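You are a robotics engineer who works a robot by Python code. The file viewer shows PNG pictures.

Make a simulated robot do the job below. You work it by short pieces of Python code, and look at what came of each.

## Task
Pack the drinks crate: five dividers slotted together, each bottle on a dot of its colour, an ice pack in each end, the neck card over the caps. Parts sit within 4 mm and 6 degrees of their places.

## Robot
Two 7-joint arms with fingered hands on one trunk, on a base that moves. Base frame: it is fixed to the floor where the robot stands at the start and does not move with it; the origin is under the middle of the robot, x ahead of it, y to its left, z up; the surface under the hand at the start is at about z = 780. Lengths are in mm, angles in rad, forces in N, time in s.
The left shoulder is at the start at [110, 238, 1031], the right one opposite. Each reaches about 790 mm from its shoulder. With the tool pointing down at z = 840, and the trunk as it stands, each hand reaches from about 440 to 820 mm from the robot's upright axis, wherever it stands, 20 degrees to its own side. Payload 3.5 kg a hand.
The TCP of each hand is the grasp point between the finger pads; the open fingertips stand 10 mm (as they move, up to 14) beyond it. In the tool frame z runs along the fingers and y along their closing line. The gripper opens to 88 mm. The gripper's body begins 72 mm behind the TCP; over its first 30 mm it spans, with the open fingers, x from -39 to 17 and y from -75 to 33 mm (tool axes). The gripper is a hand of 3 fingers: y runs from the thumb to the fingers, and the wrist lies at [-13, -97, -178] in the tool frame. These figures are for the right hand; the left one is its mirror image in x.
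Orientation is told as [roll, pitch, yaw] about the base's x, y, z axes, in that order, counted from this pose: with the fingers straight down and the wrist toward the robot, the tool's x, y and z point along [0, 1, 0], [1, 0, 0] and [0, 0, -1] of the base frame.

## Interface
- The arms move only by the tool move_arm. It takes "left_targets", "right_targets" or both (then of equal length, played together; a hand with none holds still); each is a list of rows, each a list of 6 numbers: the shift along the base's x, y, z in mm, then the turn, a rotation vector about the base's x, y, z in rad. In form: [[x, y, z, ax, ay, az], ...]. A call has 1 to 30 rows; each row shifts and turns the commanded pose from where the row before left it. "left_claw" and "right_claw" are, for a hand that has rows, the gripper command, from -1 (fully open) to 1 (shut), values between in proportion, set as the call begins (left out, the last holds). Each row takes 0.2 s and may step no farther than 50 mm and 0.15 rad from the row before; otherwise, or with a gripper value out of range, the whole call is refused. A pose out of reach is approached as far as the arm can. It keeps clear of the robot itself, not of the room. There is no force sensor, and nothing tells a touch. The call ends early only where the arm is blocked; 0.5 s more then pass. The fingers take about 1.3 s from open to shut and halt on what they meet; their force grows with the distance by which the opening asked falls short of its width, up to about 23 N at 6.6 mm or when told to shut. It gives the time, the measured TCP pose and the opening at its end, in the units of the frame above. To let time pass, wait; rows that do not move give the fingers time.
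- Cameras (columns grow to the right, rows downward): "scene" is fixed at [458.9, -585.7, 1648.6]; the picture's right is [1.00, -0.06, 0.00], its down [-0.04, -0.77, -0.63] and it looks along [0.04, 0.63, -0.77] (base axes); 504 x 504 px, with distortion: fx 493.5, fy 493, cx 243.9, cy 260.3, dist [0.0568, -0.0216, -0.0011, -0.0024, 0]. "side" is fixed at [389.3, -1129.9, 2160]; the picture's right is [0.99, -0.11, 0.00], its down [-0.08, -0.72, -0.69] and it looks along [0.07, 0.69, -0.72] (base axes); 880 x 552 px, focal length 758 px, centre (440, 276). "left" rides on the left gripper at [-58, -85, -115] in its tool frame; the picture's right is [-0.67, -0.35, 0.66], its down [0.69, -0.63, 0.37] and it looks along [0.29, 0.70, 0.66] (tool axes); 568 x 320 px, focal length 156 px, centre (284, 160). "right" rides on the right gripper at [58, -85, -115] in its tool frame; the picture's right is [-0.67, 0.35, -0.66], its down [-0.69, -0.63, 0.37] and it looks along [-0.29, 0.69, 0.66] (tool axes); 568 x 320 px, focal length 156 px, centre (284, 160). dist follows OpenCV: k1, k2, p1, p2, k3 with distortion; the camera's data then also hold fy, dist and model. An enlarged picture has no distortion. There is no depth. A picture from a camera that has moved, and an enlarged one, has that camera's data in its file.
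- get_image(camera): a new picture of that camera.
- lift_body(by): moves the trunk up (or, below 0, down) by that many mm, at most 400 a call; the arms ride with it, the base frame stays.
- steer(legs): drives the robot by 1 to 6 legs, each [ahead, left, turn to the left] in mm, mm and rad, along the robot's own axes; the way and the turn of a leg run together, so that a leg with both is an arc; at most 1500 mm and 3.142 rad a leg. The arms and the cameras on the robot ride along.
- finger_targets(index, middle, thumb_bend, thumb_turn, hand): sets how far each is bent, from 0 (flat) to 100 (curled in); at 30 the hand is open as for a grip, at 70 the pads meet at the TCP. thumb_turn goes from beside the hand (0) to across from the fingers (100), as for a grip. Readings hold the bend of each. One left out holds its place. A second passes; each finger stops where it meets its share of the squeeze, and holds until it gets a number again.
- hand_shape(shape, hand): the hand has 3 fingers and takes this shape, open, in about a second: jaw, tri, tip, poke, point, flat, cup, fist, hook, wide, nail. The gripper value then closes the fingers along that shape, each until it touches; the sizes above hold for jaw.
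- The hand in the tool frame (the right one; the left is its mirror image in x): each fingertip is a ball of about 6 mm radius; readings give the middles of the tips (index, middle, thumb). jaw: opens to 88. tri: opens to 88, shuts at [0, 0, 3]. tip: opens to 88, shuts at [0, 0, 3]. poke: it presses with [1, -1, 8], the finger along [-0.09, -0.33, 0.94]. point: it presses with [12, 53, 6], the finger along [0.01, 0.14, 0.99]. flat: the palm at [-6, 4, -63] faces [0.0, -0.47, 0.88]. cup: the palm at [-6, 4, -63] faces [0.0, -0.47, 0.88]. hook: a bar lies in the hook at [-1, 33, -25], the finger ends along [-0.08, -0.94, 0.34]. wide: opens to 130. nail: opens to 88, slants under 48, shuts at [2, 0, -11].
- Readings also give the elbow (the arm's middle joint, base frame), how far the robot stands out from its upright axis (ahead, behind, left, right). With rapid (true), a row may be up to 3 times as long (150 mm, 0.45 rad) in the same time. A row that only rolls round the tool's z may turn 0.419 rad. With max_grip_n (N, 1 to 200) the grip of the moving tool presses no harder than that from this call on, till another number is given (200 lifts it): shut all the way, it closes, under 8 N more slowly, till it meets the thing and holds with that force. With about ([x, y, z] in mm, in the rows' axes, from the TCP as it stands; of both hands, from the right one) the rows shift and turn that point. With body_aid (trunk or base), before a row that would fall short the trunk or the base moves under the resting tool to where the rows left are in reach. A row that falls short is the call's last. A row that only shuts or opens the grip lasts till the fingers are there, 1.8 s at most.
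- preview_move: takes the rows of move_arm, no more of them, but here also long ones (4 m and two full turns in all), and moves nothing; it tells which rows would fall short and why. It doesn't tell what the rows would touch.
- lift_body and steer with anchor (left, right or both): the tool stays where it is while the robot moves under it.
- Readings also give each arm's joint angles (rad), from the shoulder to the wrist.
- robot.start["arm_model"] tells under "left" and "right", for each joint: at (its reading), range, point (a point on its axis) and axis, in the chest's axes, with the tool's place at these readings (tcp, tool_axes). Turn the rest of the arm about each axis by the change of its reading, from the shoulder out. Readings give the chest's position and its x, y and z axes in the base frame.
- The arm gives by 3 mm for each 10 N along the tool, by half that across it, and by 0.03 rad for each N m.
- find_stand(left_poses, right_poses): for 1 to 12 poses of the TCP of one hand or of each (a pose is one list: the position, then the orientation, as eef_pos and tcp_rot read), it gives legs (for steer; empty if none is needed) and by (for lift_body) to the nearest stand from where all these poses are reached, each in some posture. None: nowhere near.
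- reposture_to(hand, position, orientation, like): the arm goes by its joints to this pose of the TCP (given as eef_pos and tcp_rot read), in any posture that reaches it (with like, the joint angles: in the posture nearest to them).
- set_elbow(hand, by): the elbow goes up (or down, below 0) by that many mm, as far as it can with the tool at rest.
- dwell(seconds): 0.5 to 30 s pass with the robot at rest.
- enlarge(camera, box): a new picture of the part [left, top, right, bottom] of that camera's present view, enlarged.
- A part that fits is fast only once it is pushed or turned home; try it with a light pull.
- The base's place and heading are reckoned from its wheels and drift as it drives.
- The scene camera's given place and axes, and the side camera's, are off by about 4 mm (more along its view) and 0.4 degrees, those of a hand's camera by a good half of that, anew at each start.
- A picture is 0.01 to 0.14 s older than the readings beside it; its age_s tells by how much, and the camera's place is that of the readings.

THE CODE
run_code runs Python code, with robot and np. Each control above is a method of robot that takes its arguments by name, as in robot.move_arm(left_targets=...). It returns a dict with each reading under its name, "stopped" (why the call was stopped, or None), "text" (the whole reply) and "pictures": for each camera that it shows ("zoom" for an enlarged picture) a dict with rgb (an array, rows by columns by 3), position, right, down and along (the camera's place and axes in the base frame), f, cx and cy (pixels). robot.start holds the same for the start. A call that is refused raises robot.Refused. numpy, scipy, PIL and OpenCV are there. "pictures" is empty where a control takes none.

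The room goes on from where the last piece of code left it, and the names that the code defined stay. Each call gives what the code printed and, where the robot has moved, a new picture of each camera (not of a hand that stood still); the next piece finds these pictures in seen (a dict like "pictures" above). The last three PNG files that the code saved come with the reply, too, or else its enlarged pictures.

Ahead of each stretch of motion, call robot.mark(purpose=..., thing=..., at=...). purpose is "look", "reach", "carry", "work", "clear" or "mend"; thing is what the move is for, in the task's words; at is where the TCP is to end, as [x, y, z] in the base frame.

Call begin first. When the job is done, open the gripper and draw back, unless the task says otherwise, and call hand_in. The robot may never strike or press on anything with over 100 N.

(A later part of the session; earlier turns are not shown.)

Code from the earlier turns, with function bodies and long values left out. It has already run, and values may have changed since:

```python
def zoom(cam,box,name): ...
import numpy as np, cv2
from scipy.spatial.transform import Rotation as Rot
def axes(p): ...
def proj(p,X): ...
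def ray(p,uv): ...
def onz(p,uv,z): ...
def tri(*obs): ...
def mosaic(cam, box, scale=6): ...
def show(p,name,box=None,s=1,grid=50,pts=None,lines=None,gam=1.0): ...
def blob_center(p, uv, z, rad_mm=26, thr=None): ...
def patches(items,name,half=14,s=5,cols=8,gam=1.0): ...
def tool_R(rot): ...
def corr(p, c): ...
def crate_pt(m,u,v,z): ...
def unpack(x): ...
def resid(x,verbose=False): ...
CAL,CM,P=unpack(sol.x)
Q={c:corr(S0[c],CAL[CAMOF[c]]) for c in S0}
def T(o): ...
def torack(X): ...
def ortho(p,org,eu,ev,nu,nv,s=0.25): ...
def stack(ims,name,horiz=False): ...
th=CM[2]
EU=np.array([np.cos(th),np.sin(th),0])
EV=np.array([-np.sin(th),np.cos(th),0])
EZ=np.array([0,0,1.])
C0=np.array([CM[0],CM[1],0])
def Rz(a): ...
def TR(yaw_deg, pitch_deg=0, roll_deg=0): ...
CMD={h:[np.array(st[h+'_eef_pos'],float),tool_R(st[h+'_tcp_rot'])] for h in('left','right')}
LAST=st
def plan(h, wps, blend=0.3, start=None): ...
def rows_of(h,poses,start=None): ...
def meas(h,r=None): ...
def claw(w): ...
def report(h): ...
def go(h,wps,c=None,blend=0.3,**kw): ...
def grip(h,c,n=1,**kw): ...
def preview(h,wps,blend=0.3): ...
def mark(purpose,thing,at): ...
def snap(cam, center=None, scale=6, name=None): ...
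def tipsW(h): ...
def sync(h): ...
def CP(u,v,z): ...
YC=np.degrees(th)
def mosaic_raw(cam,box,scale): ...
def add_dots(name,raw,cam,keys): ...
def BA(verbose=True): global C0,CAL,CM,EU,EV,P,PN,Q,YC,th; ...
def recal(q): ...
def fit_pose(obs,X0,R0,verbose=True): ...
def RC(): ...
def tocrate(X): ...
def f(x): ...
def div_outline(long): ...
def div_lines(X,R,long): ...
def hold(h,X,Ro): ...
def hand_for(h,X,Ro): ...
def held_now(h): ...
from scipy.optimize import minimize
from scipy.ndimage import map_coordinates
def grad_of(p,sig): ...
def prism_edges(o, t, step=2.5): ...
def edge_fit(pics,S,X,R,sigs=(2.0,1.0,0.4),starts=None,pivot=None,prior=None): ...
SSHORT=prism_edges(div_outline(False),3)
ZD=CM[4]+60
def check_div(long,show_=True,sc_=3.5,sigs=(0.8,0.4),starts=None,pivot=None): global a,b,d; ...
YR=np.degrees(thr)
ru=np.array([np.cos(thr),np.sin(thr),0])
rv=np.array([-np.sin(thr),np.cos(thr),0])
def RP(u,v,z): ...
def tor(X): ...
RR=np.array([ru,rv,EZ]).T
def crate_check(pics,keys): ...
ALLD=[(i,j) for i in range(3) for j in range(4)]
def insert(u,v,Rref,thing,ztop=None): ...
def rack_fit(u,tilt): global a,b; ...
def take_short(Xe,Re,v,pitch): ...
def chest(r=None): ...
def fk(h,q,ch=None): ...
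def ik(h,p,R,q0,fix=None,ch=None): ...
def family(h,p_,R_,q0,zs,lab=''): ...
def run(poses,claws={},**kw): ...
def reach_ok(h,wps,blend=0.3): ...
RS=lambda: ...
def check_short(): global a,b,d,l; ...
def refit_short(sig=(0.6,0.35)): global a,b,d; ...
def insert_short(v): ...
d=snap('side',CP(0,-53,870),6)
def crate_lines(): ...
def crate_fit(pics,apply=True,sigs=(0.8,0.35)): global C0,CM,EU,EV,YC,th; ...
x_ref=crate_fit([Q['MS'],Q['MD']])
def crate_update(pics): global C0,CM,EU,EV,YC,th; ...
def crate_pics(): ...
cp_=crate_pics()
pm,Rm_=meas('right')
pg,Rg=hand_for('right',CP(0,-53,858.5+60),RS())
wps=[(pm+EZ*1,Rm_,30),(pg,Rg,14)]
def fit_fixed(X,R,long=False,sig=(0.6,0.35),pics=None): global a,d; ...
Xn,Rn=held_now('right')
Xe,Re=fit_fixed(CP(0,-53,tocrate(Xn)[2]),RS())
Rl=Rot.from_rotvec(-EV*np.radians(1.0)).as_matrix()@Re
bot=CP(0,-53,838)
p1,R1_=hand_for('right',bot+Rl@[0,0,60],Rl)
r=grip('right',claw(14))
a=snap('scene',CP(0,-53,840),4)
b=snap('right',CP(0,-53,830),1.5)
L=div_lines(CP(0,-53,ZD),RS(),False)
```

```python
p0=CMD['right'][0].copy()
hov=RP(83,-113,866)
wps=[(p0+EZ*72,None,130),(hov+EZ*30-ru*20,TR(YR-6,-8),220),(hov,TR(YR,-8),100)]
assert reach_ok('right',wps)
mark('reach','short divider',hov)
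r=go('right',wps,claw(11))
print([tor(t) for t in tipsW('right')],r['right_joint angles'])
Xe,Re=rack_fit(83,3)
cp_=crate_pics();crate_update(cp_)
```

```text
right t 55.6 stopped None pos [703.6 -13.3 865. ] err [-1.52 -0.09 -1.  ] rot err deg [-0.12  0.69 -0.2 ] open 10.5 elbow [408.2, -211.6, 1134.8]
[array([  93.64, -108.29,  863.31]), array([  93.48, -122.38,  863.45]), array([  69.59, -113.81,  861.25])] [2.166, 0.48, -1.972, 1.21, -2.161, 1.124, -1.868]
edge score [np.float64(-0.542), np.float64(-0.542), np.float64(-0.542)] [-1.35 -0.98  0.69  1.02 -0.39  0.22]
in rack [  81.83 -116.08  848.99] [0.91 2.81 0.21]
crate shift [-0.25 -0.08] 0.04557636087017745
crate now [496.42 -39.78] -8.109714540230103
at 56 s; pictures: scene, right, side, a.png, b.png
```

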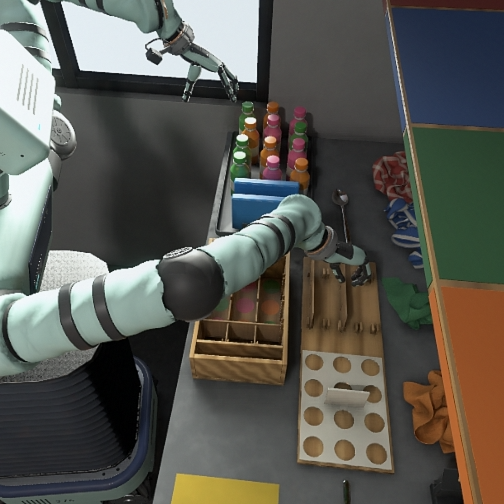

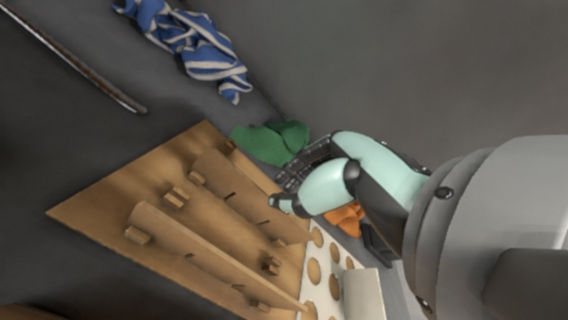

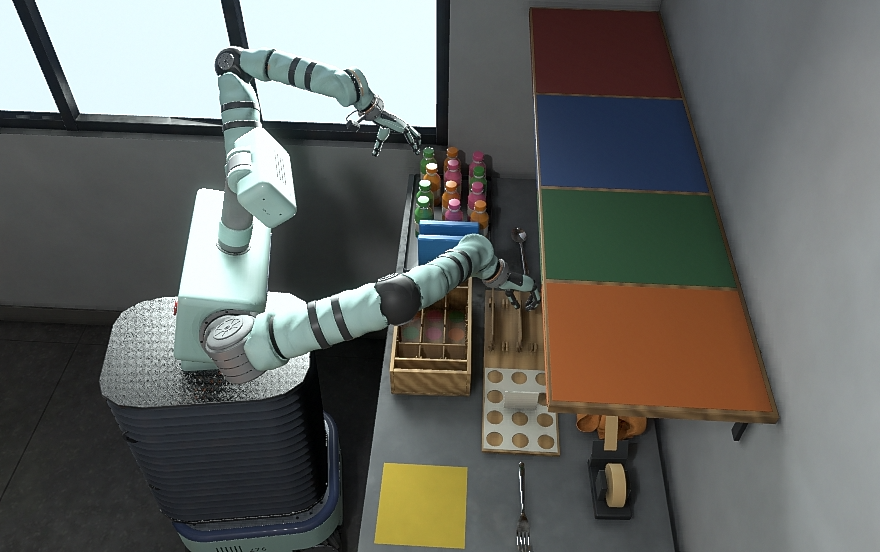

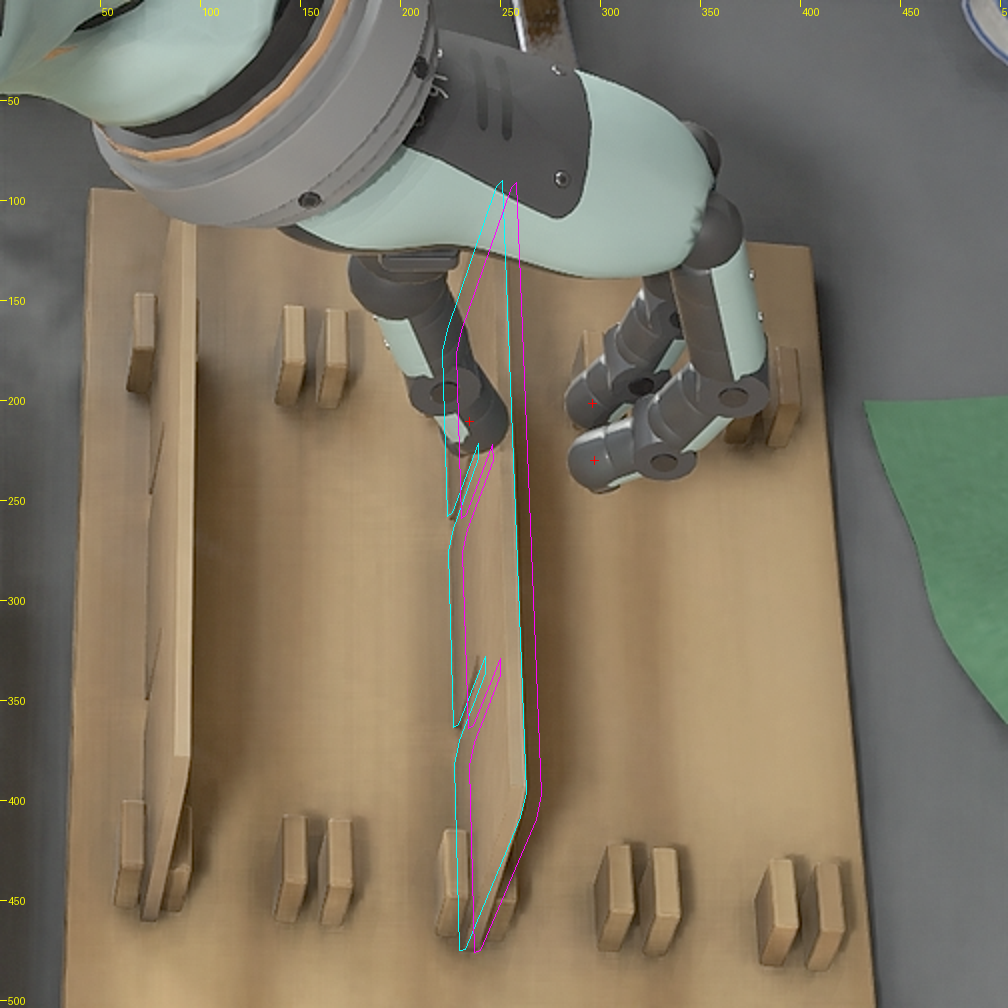

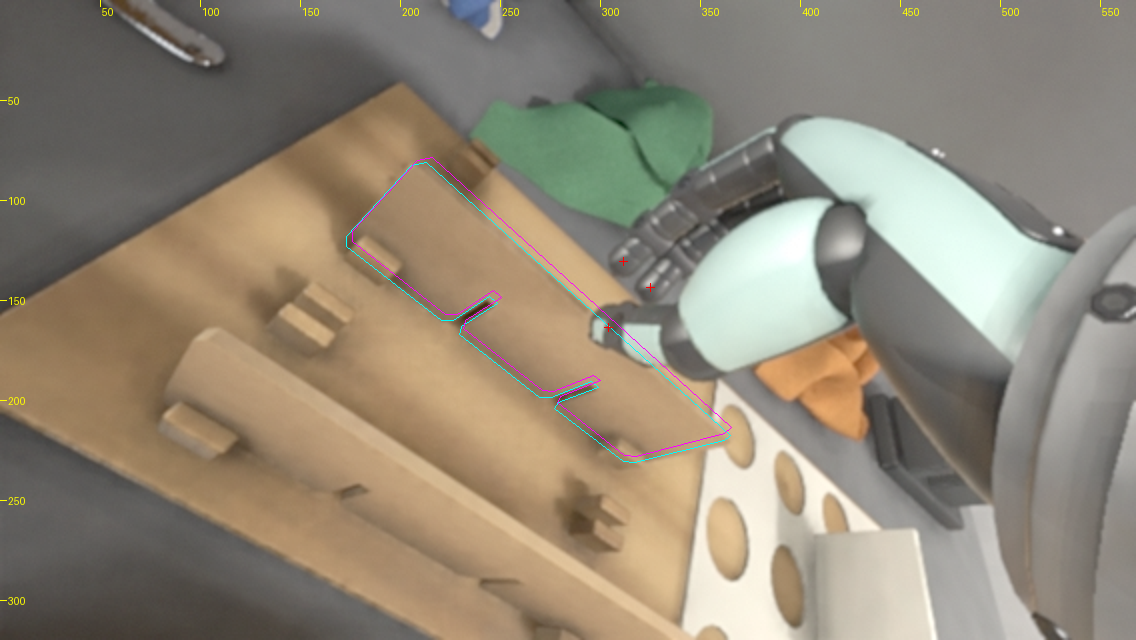

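```python
def take_short(u,v,pitch=-8):
    sync('right')
    g=RP(u+0.6,-113,840)
    mark('reach','short divider',g)
    go('right',[(g+EZ*12,TR(YR,pitch),50),(g,None,50)],blend=0.2)
    r=grip('right',1.0);print(r['right_fingertips'])
    # it settles about 11 degrees off the tool's axis in the pinch
    pm=meas('right')[0];Rt=Rot.from_rotvec(rv*np.radians(11+pitch)).as_matrix();piv=RP(u,-114.9,837)
    hold('right',piv+Rt@(EZ*11.3),Rt@RR)
    pg,Rg=hand_for('right',CP(0,v,935),RS())
    Rm=Rz(np.radians(-8))@CMD['right'][1]
    wps=[(g+EZ*22,None,80),(g+EZ*70,None,150),(g+EZ*96-ru*15,Rm,150),(pg,Rg,200)]
    assert reach_ok('right',wps+[(pg-EZ*87,None,150)])
    mark('carry','short divider',pg)
    r=go('right',wps)
    print(r['right_fingertips'],r['right_joint angles'])
take_short(79.7,0)
Xe,Re=check_short()
```

```text
right t 56.7 stopped None pos [702.6 -13.5 839.5] err [ 0.14 -0.73 -0.5 ] rot err deg [-0.25 -0.15  0.14] open 10.5 elbow [412.1, -210.3, 1124.8]
right t 57.6 stopped None pos [702.4 -13.4 839.6] err [-0.06 -0.63 -0.4 ] rot err deg [-0.25 -0.1   0.14] open 0.0 elbow [412.1, -210.3, 1124.8]
[[5.1, 5.2, 3.4], [-8.6, 5.3, 4.4], [0.1, -5.6, 3.1]]
right t 61.3 stopped None pos [497.9 -40.5 928. ] err [ 0.29 -0.04  1.67] rot err deg [-0.46 -0.12 -0.01] open 0.0 elbow [360.4, -130.4, 1203.6]
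[[5.5, 4.7, 2.6], [-8.0, 5.0, 3.1], [1.2, -4.1, 2.3]] [2.498, 0.272, -2.126, 1.314, -1.777, 2.344, -1.204]
edge score [np.float64(-2.088), np.float64(-2.088), np.float64(-2.088)] [ 0.64 -2.72  0.78 -1.21  0.37  0.44]
divider in crate [  1.31  -2.38 937.43] [-1.51 -0.01  0.37]
at 61 s; pictures: scene, right, side, a.png, b.png, c.png
```

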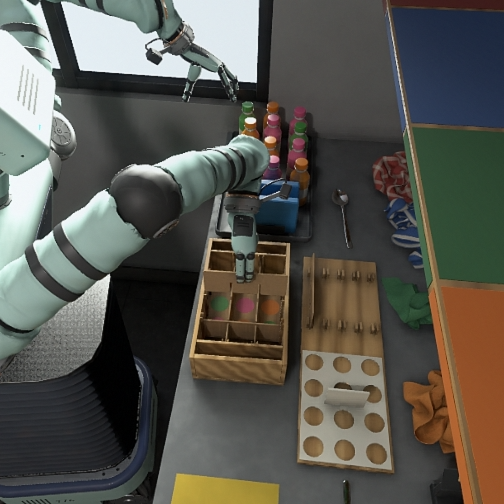

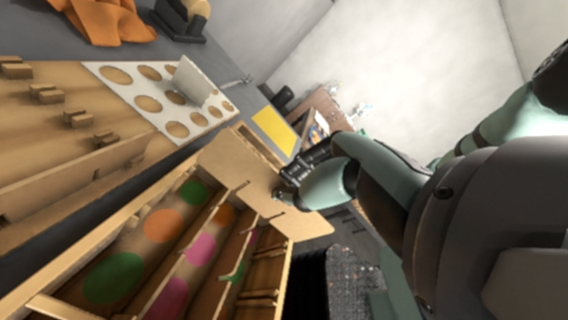

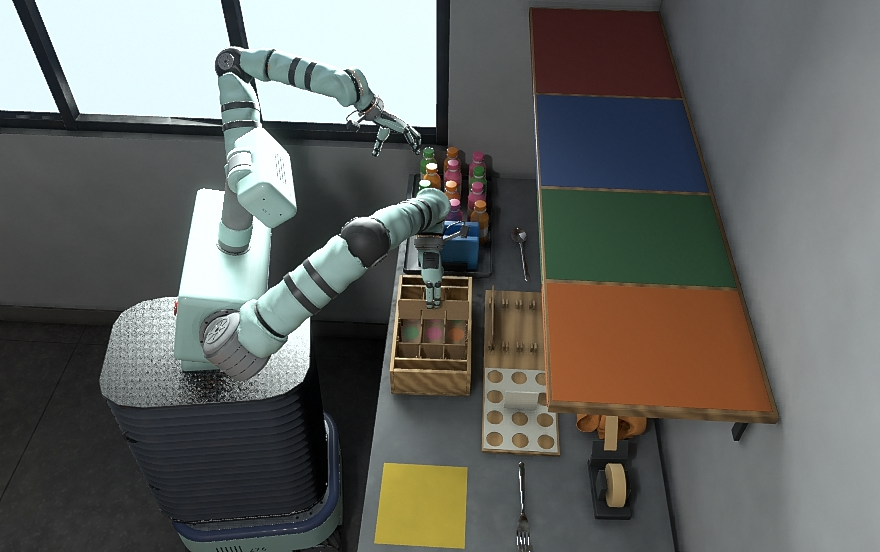

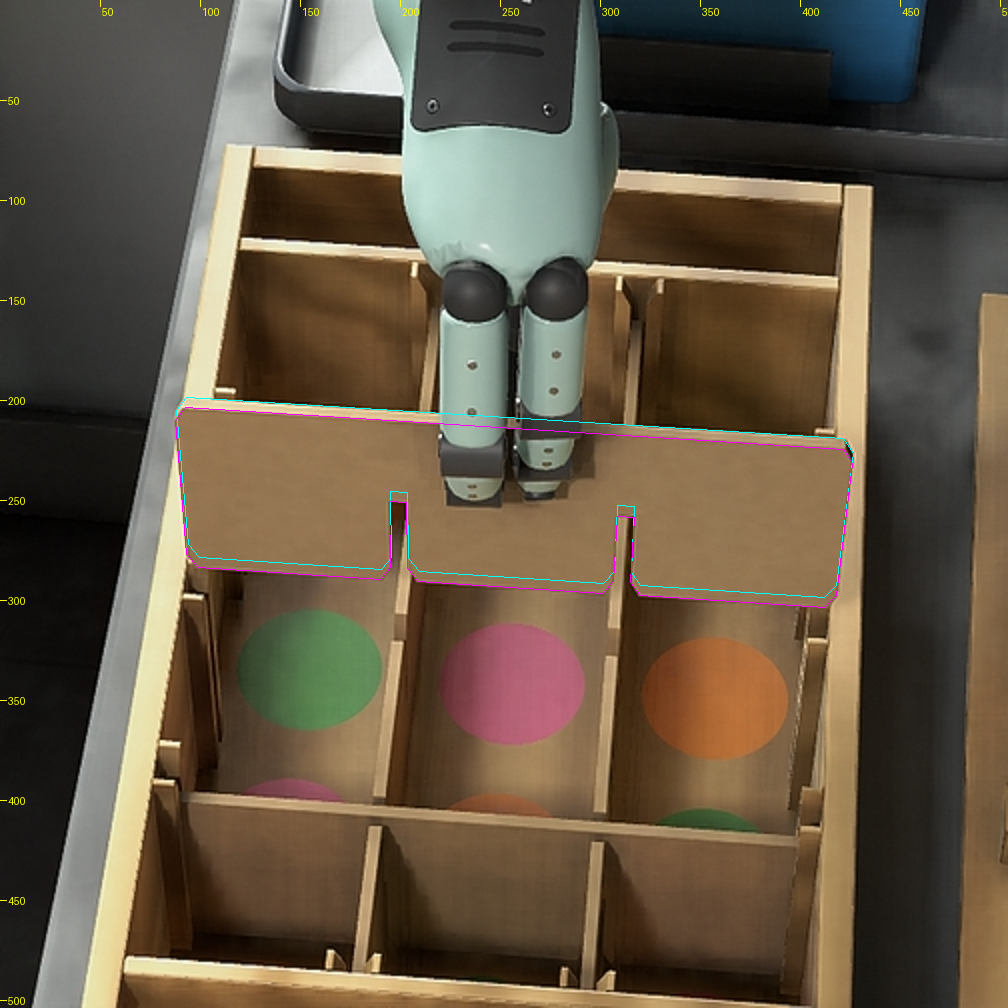

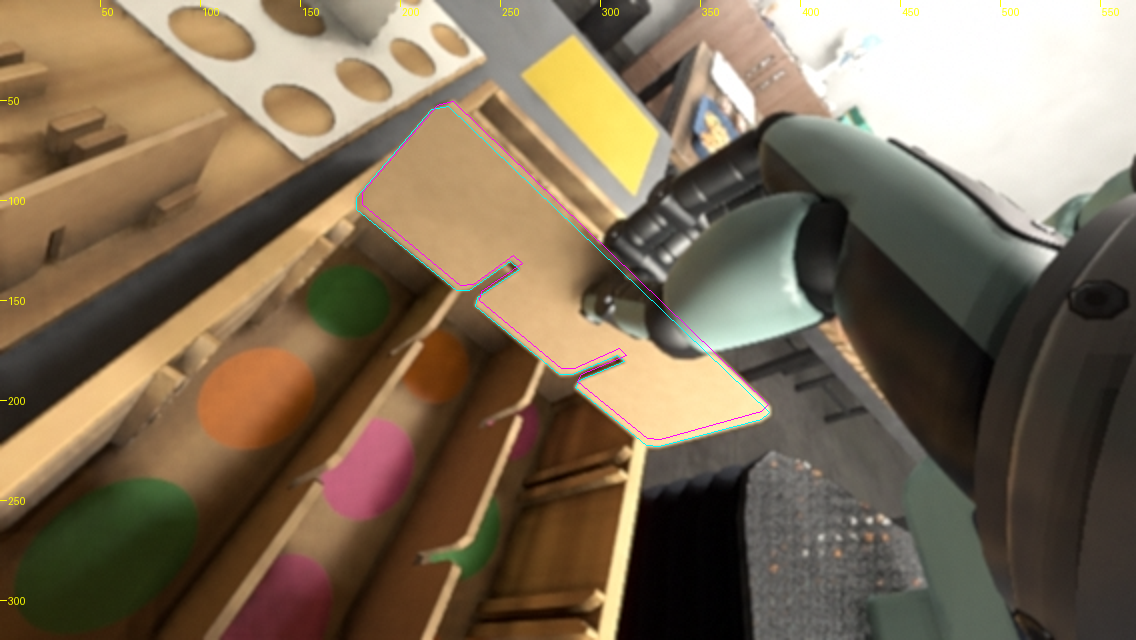

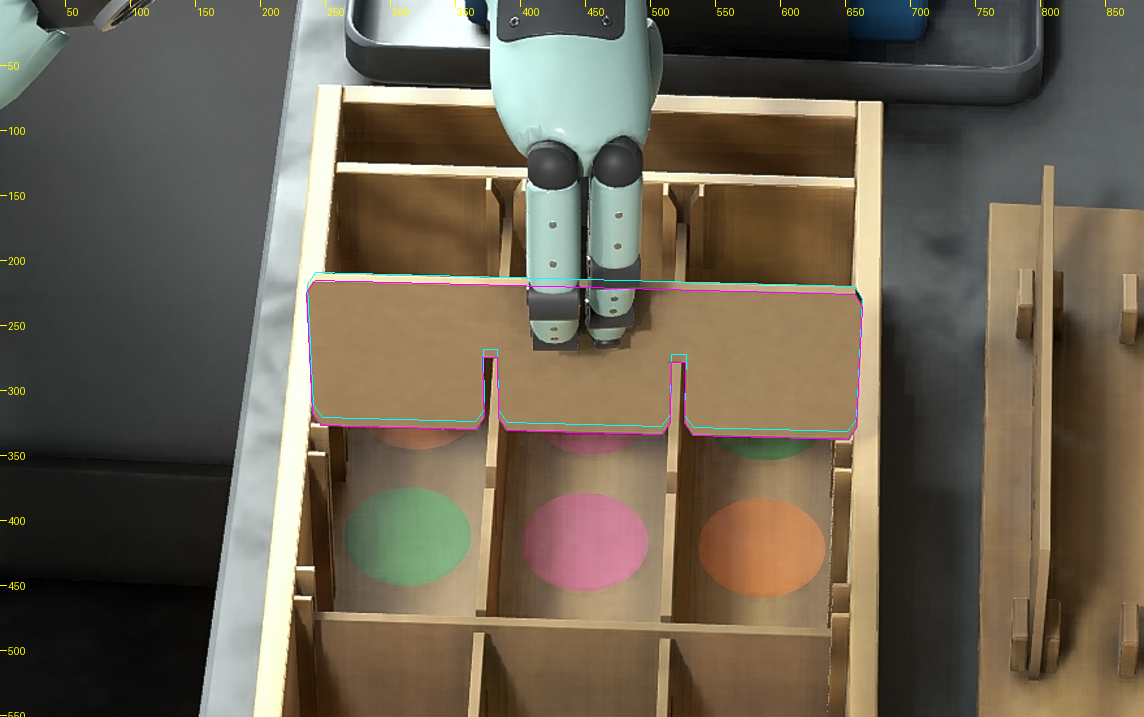

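```python
def step_to(v,zs,speeds):
    sync('right');wps=[]
    for zb,sp in zip(zs,speeds):
        p_,R_=hand_for('right',CP(0,v,zb+60),RS());wps.append((p_,R_,sp))
    go('right',wps,blend=0.2)
def look_short(name=True):
    Xe,Re,er=refit_short()
    show(a,'a',s=2.5,lines=div_lines(Xe,Re,False)+crate_lines());show(b,'b',s=2,lines=div_lines(Xe,Re,False)+crate_lines())
    return Xe,Re
hold('right',Xe,Re)
mark('carry','short divider',hand_for('right',CP(0,0,ZD),RS())[0])
step_to(0,[CM[7]+5,CM[7]-0.5],[22,22])
Xe,Re=look_short()
```

```text
right t 62.6 stopped None pos [495.7 -37.4 913. ] err [-1.28  0.32 -0.58] rot err deg [ 0.26  0.29 -0.09] open 0.0 elbow [363.5, -134.2, 1197.5]
edge score [np.float64(-2.03), np.float64(-2.03), np.float64(-2.03)] [ 0.84  0.35  1.5   0.02  0.   -0.11]
divider in crate [ -0.49   0.57 923.88] [ 0.23  0.33 -0.18] bottom ends [ 74.16   0.57 863.44] [-75.83   1.04 864.32]
at 63 s; pictures: scene, right, side, a.png, b.png
```

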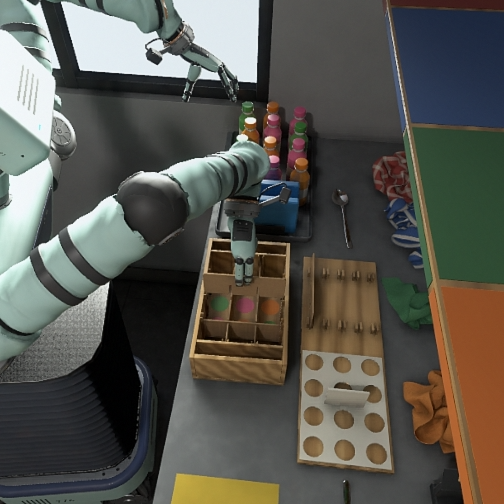

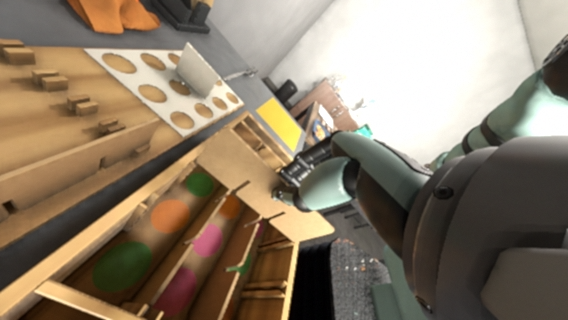

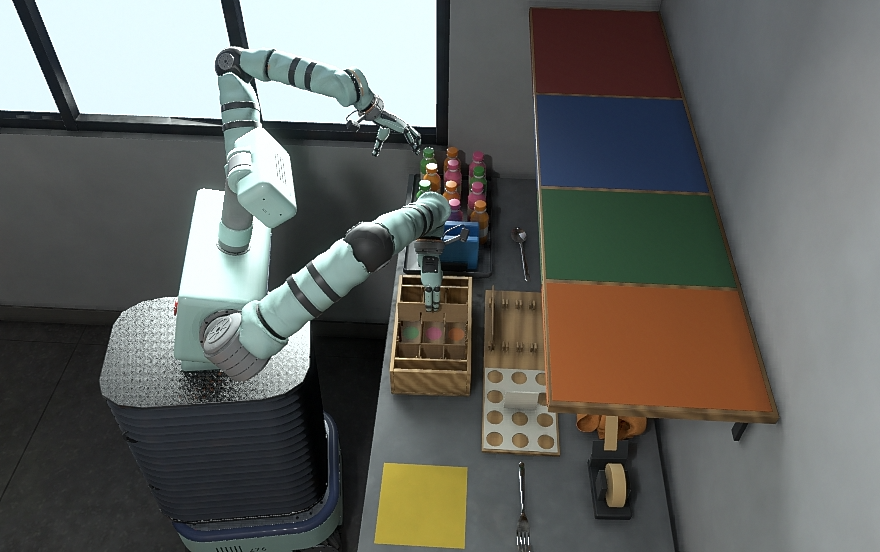

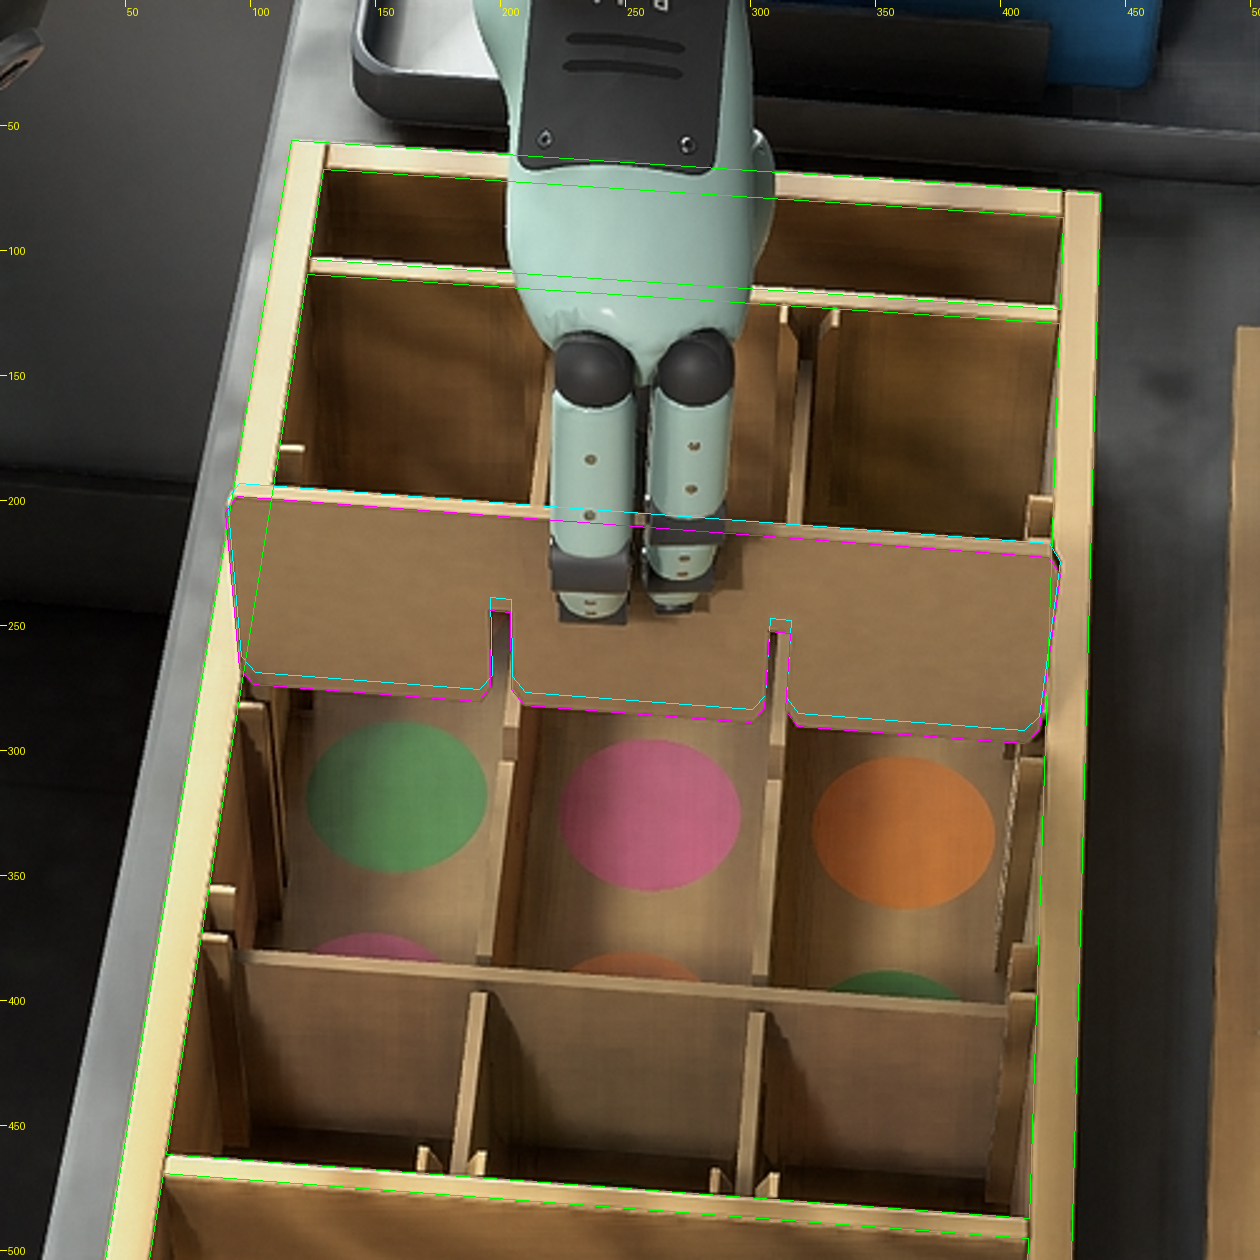

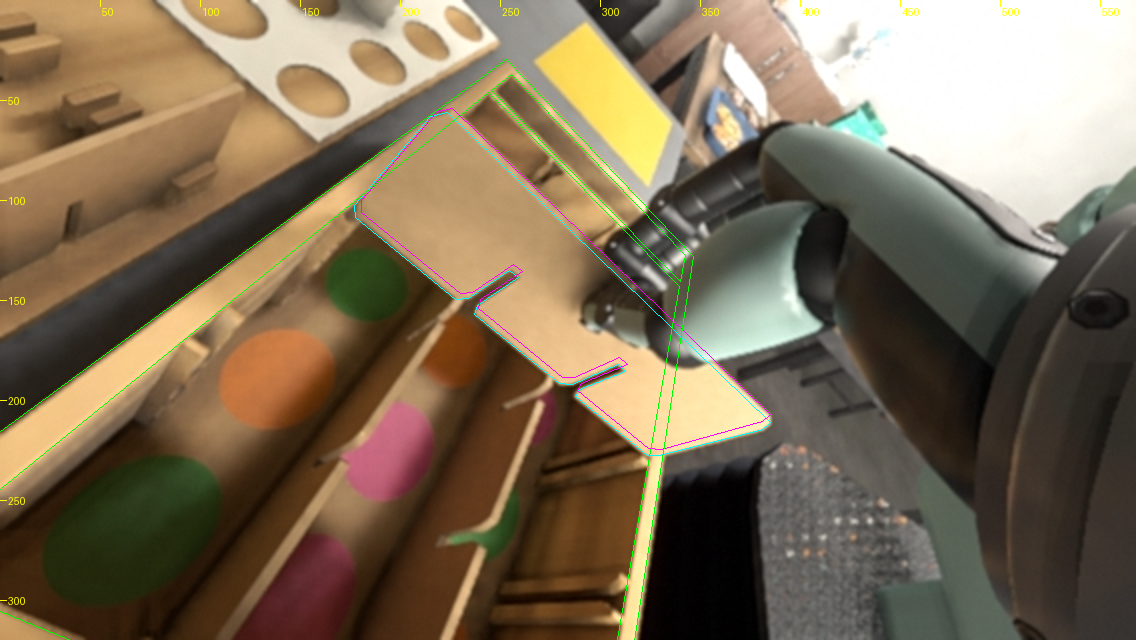

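```python
def fixed_u(Xe,Re):
    # lengthwise place and levelness from the fixed cameras only
    X2,R2=edge_fit([a,d],SSHORT,Xe,Re,sigs=(0.35,),pivot=Xe+Re@[0,0,-60],prior=np.array([5,0.3,0.5,0.3,5,0.5]))
    print('fixed: bottom ends',tocrate(X2+R2@[0,75,-60]),tocrate(X2+R2@[0,-75,-60]),np.degrees(RC().T@Rot.from_matrix(R2@RS().T).as_rotvec()))
    return X2,R2
Xe,Re=fixed_u(Xe,Re)
hold('right',Xe,Re)
step_to(0,[CM[7]-1.5,CM[7]-16],[8,22])
Xe,Re=look_short();Xe,Re=fixed_u(Xe,Re)
```

```text
edge score [np.float64(-1.383)] [-0.05 -0.07  0.15  0.06  0.13  0.06]
fixed: bottom ends [ 74.12   0.56 863.44] [-75.87   0.89 864.63] [ 0.26  0.46 -0.13]
right t 64.2 stopped None pos [495.9 -38.1 895.7] err [-0.21 -0.14 -0.71] rot err deg [-0.37 -0.4   0.38] open 0.0 elbow [370.7, -129.7, 1187.2]
edge score [np.float64(-1.742), np.float64(-1.742), np.float64(-1.742)] [ 0.2   1.91 -2.6  -0.59 -0.52 -0.65]
divider in crate [ -0.45   1.9  904.17] [-0.75 -0.96 -0.19] bottom ends [ 75.54   0.87 845.44] [-74.44   1.34 842.93]
edge score [np.float64(-1.153)] [ 0.6  -0.06 -0.18 -0.12 -0.06  0.12]
fixed: bottom ends [ 76.14   1.03 845.35] [-73.84   1.22 842.66] [-0.84 -1.03 -0.08]
at 64 s; pictures: scene, right, side, a.png, b.png
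```

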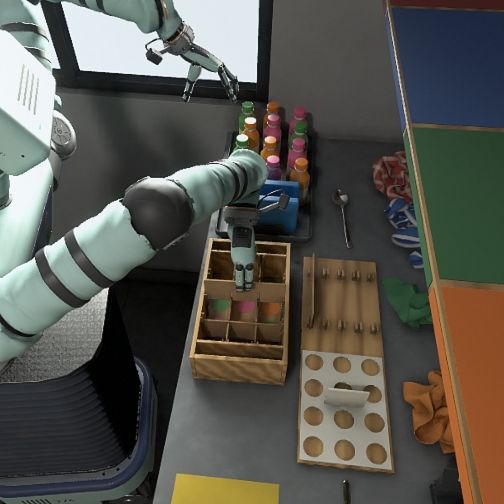

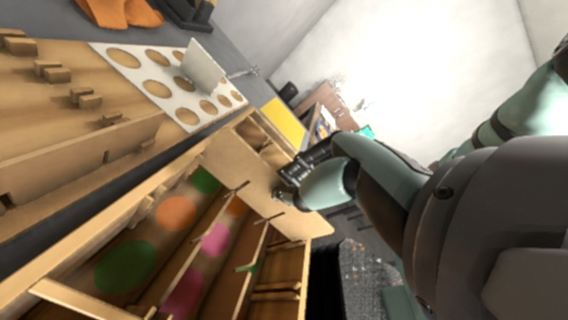

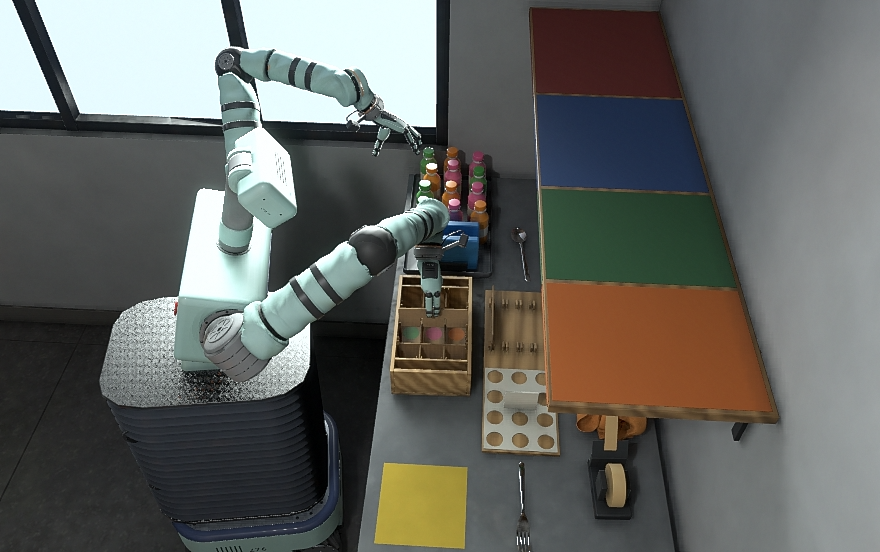

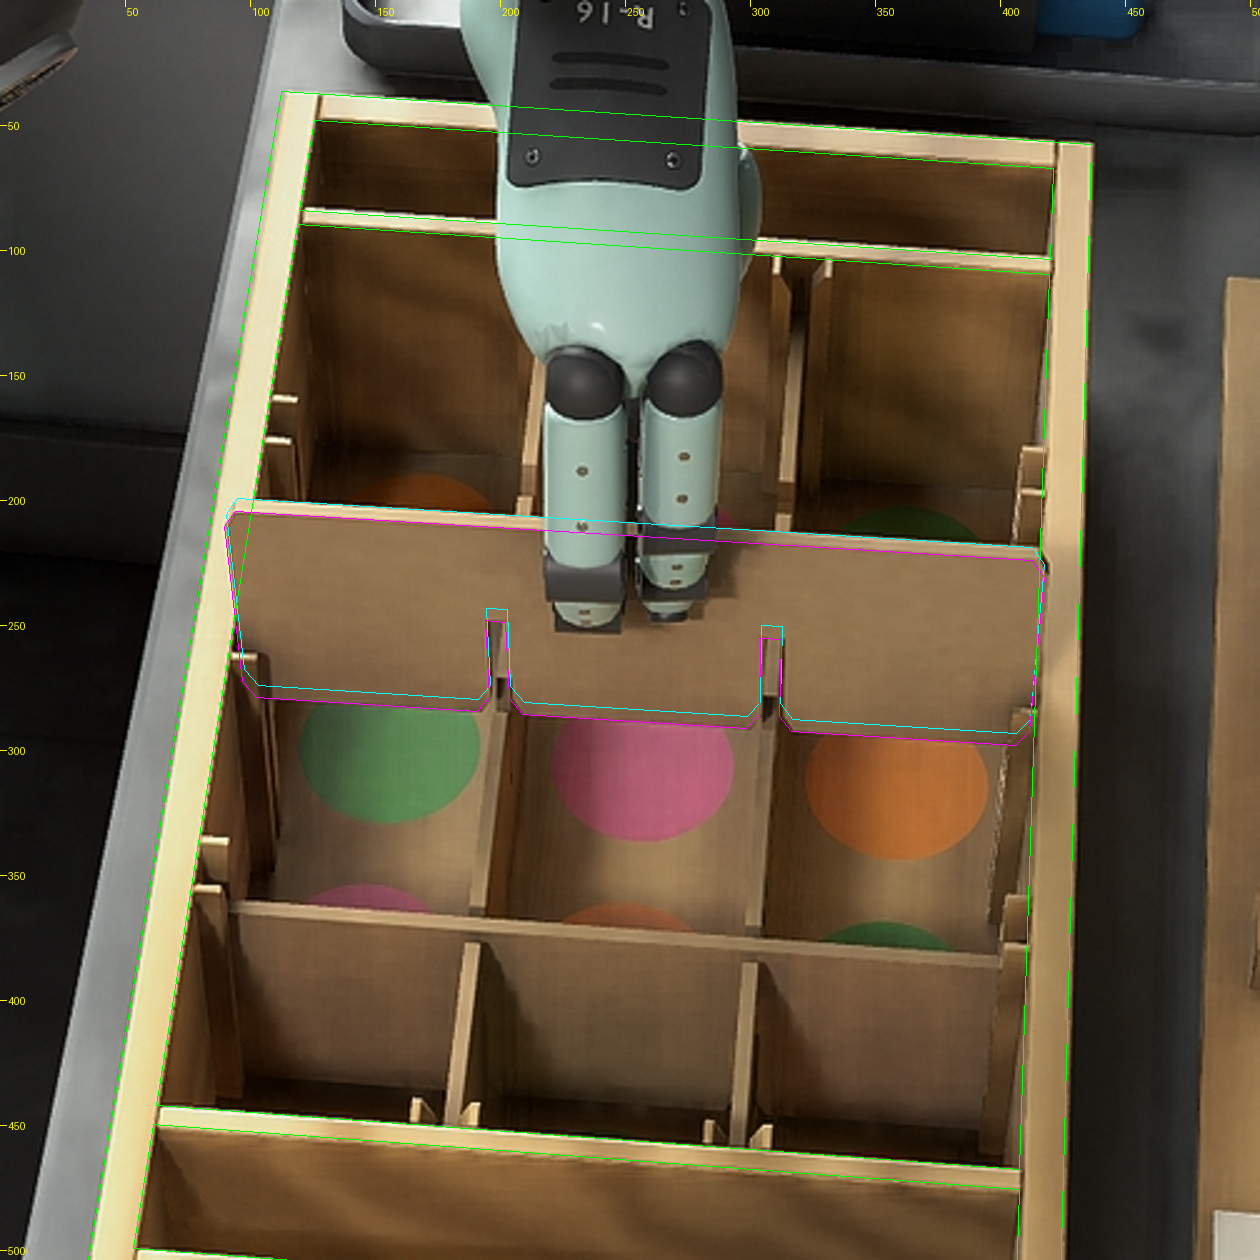

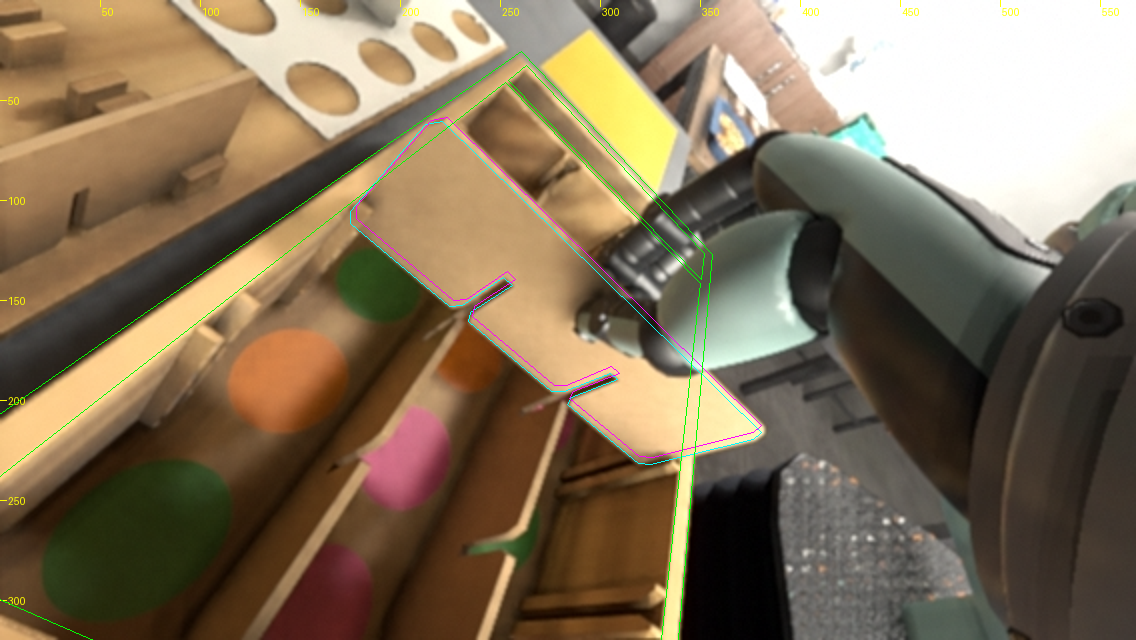

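```python
def run_home(v,Xe,Re,du=0.3):
    # in the guides: keep the hand's place across the divider, level it, then slide down
    sync('right');p0,R0=CMD['right']
    er=RC().T@Rot.from_matrix(Re@RS().T).as_rotvec()
    Rg=Rot.from_rotvec(-EV*er[1]).as_matrix()@R0
    piv=tocrate(Xe+Re@[0,0,-10])
    zb=tocrate(Xe)[2]-60+0.7*(tocrate(Xe+Re@[0,0,-60])[1]-v)
    p1=p0+EU*(du-piv[0])-EZ*3
    pa=p1.copy();pa[2]=p0[2]-(zb-811)
    go('right',[(p1,Rg,12),(pa,None,40)],blend=0.2)
    X2,R2=fit_fixed2(v,871)
    top=tocrate(X2)[2];roll=np.degrees((RC().T@Rot.from_matrix(R2@RS().T).as_rotvec())[1])
    assert abs(top-871)<3.5 and abs(roll)<1.5,(top,roll)
    go('right',[(pa-EZ*(top-ZD+1),None,35)],blend=0.2)
    print(LAST['right_fingertips'])
    return fit_fixed2(v,ZD)
def fit_fixed2(v,ztop):
    global a,d
    X=CP(0,v,ztop);R=RS()
    a=snap('scene',X-EZ*15,4);d=snap('side',X-EZ*15,6)
    S=SSHORT[SSHORT[:,2]>-22] if ztop>860 else SSHORT[SSHORT[:,2]>-3]
    starts=[[0,0,dz]+list(EV*np.radians(t)/0.015) for t in(-2,0,2) for dz in(-2,0,2,5,9)]
    X2,R2=edge_fit([a,d],S,X,R,sigs=(0.6,0.35),starts=starts,prior=np.array([1,0.15,20,0.2,10,0.15]))
    print('in the guides',tocrate(X2),np.degrees(RC().T@Rot.from_matrix(R2@RS().T).as_rotvec()))
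    show(a,'a',s=2.5,lines=div_lines(X2,R2,False)+crate_lines())
    return X2,R2
Xe,Re=run_home(0,Xe,Re)
```

```text
right t 65.7 stopped None pos [497.6 -37.3 861.9] err [ 1.65  0.81 -0.03] rot err deg [ 0.16 -0.09 -0.  ] open 0.0 elbow [379.6, -131.7, 1164.2]
edge score [np.float64(-1.358), np.float64(-1.358), np.float64(-1.353)] [-0.22 -0.03  1.67 -0.03 -0.14  0.07]
in the guides [ -0.22  -0.06 872.67] [-0.01 -0.12  0.06]
right t 67.0 stopped None pos [498.  -38.2 837.4] err [ 2.05 -0.09  0.37] rot err deg [ 0.14 -0.2   0.02] open 0.0 elbow [385.8, -128.9, 1146.3]
[[5.5, 4.7, 2.6], [-8.0, 5.0, 3.1], [1.2, -4.1, 2.3]]
edge score [np.float64(-1.367), np.float64(-1.367), np.float64(-1.022)] [-0.25  0.07  0.89 -0.03  0.07 -0.02]
in the guides [ -0.25   0.03 849.66] [-0.04  0.05 -0.02]
at 67 s; pictures: scene, right, side, a.png
```

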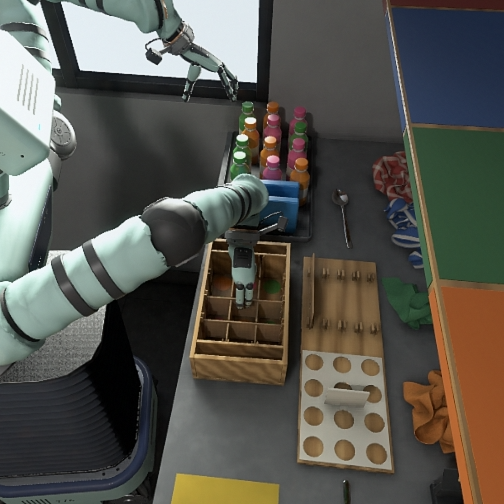

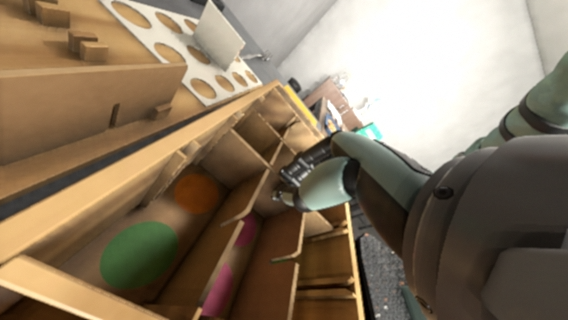

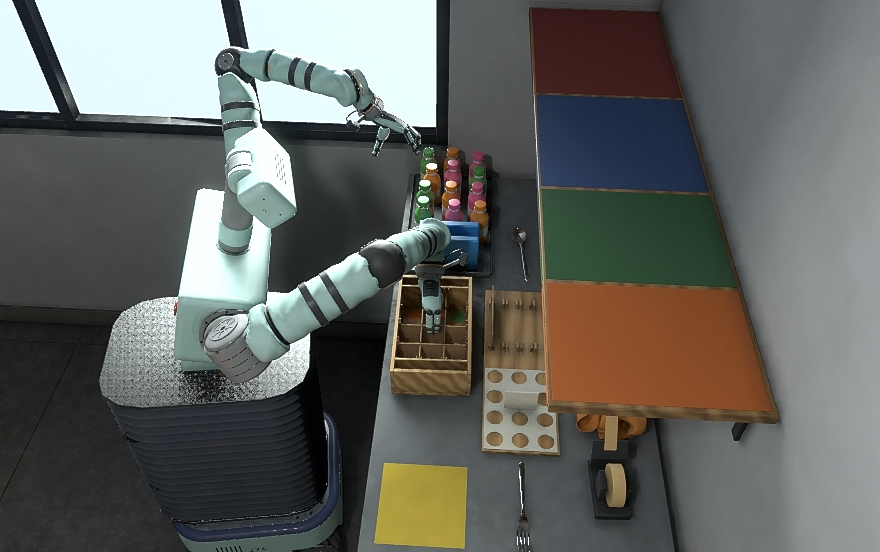

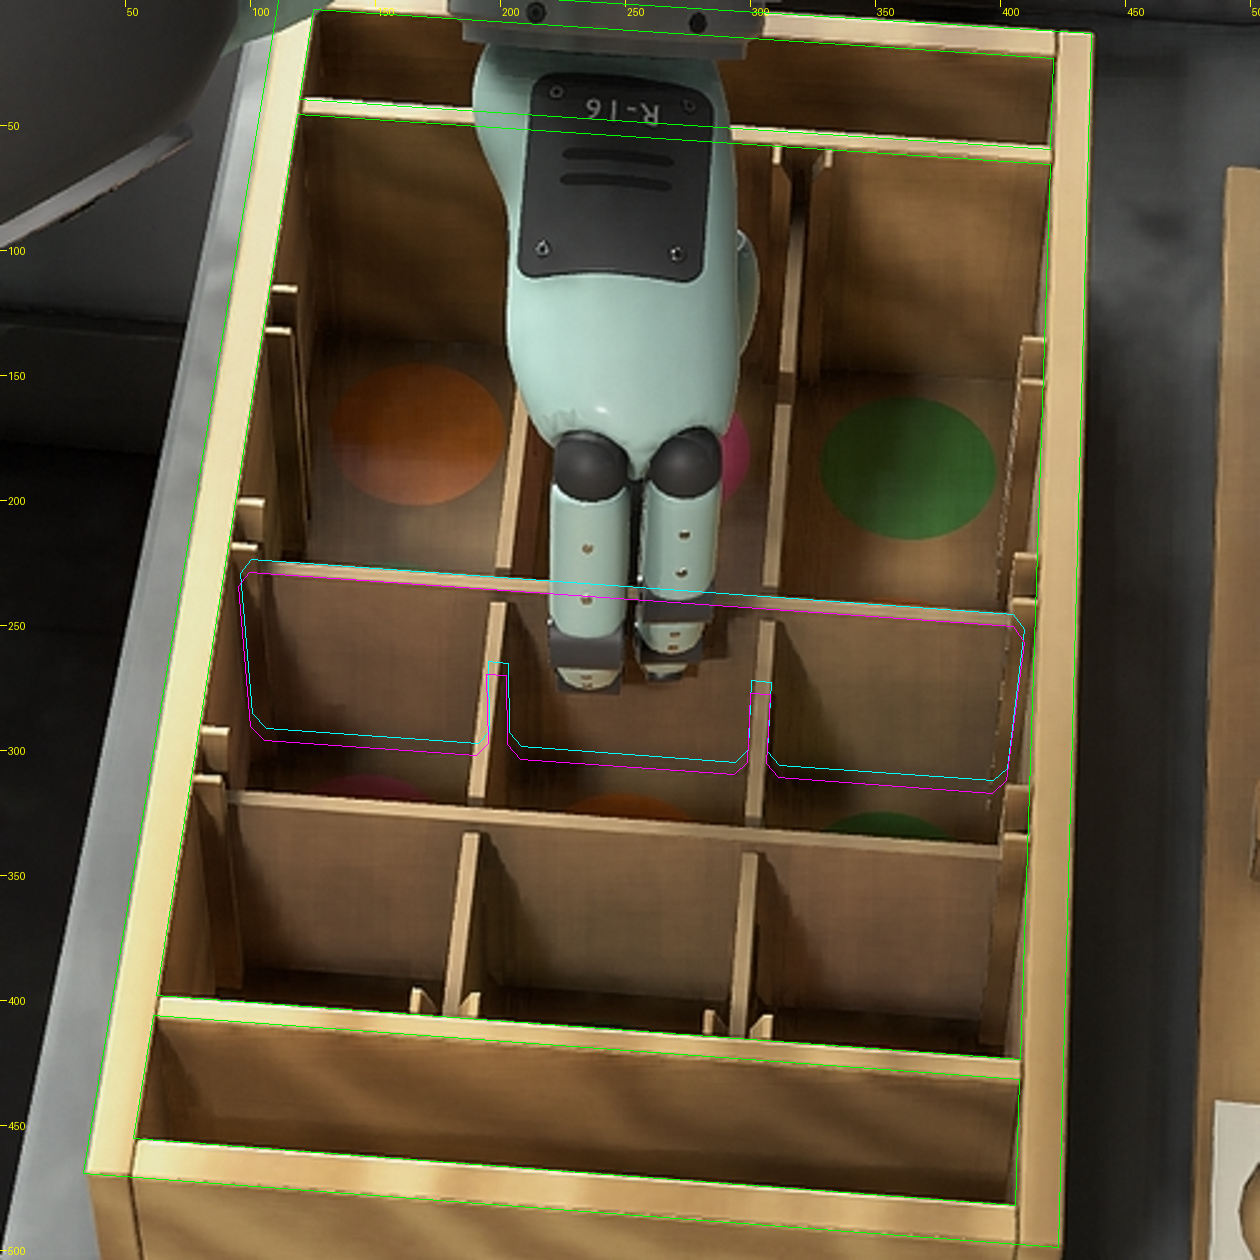

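```python
p0=CMD['right'][0].copy()
mark('clear','short divider',p0+EZ*50)
grip('right',claw(11))
hov=RP(15.9,-113,866)
wps=[(p0+EZ*50,None,130),(hov+EZ*30-ru*15,TR(YR-6,-8),220),(hov,TR(YR,-8),100)]
assert reach_ok('right',wps)
mark('reach','short divider',hov)
r=go('right',wps)
a0=snap('scene',RP(15,-115,840),5);show(a0,'t1',s=1.5,lines=[[P['D1a'],P['D1b']]],pts=tipsW('right'))
cp_=crate_pics();crate_update(cp_)
take_short(15.3,53)
Xe,Re=check_short()
```

```text
right t 68.3 stopped None pos [496.6 -37.8 837.1] err [0.65 0.31 0.07] rot err deg [ 0.16 -0.09 -0.  ] open 10.7 elbow [385.0, -130.4, 1146.5]
right t 71.9 stopped None pos [639.3  -3.1 866.2] err [ 0.41 -0.66  0.2 ] rot err deg [-0.23  0.36 -0.15] open 12.0 elbow [396.7, -219.7, 1172.9]
crate shift [0.43 0.07] 0.08963702422852576
crate now [497.03 -39.74] -8.068822508068209
right t 73.0 stopped None pos [641.5  -1.9 840.4] err [2.61 0.54 0.4 ] rot err deg [-0.18 -0.05  0.04] open 12.0 elbow [403.5, -214.2, 1154.2]
right t 74.2 stopped None pos [641.3  -1.9 840.4] err [2.41 0.54 0.4 ] rot err deg [-0.07 -0.07  0.05] open 0.0 elbow [403.5, -214.2, 1154.2]
[[5.3, 3.5, 3.4], [-9.2, 3.7, 2.1], [0.2, -6.3, 0.6]]
right hand would fall short: row 15 (row 15: the arm would meet the robot's body; short by 10.0 mm and 0.122 rad; another posture of the arm reaches the last pose; with body_aid the robot looks for a place from which the rows are in reach)
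right fingertips at the last pose, as now bent (base frame): [[512.0, 6.0, 838.0], [497.0, 7.0, 839.0], [509.0, 16.0, 838.0]]
Traceback (most recent call last):
  File "code48", line 12, in <module>
    take_short(15.3,53)
    ~~~~~~~~~~^^^^^^^^^
  File "code44", line 14, in take_short
    assert reach_ok('right',wps+[(pg-EZ*87,None,150)])
           ~~~~~~~~^^^^^^^^^^^^^^^^^^^^^^^^^^^^^^^^^^^
AssertionError
at 74 s; pictures: scene, right, side, t1.png
```

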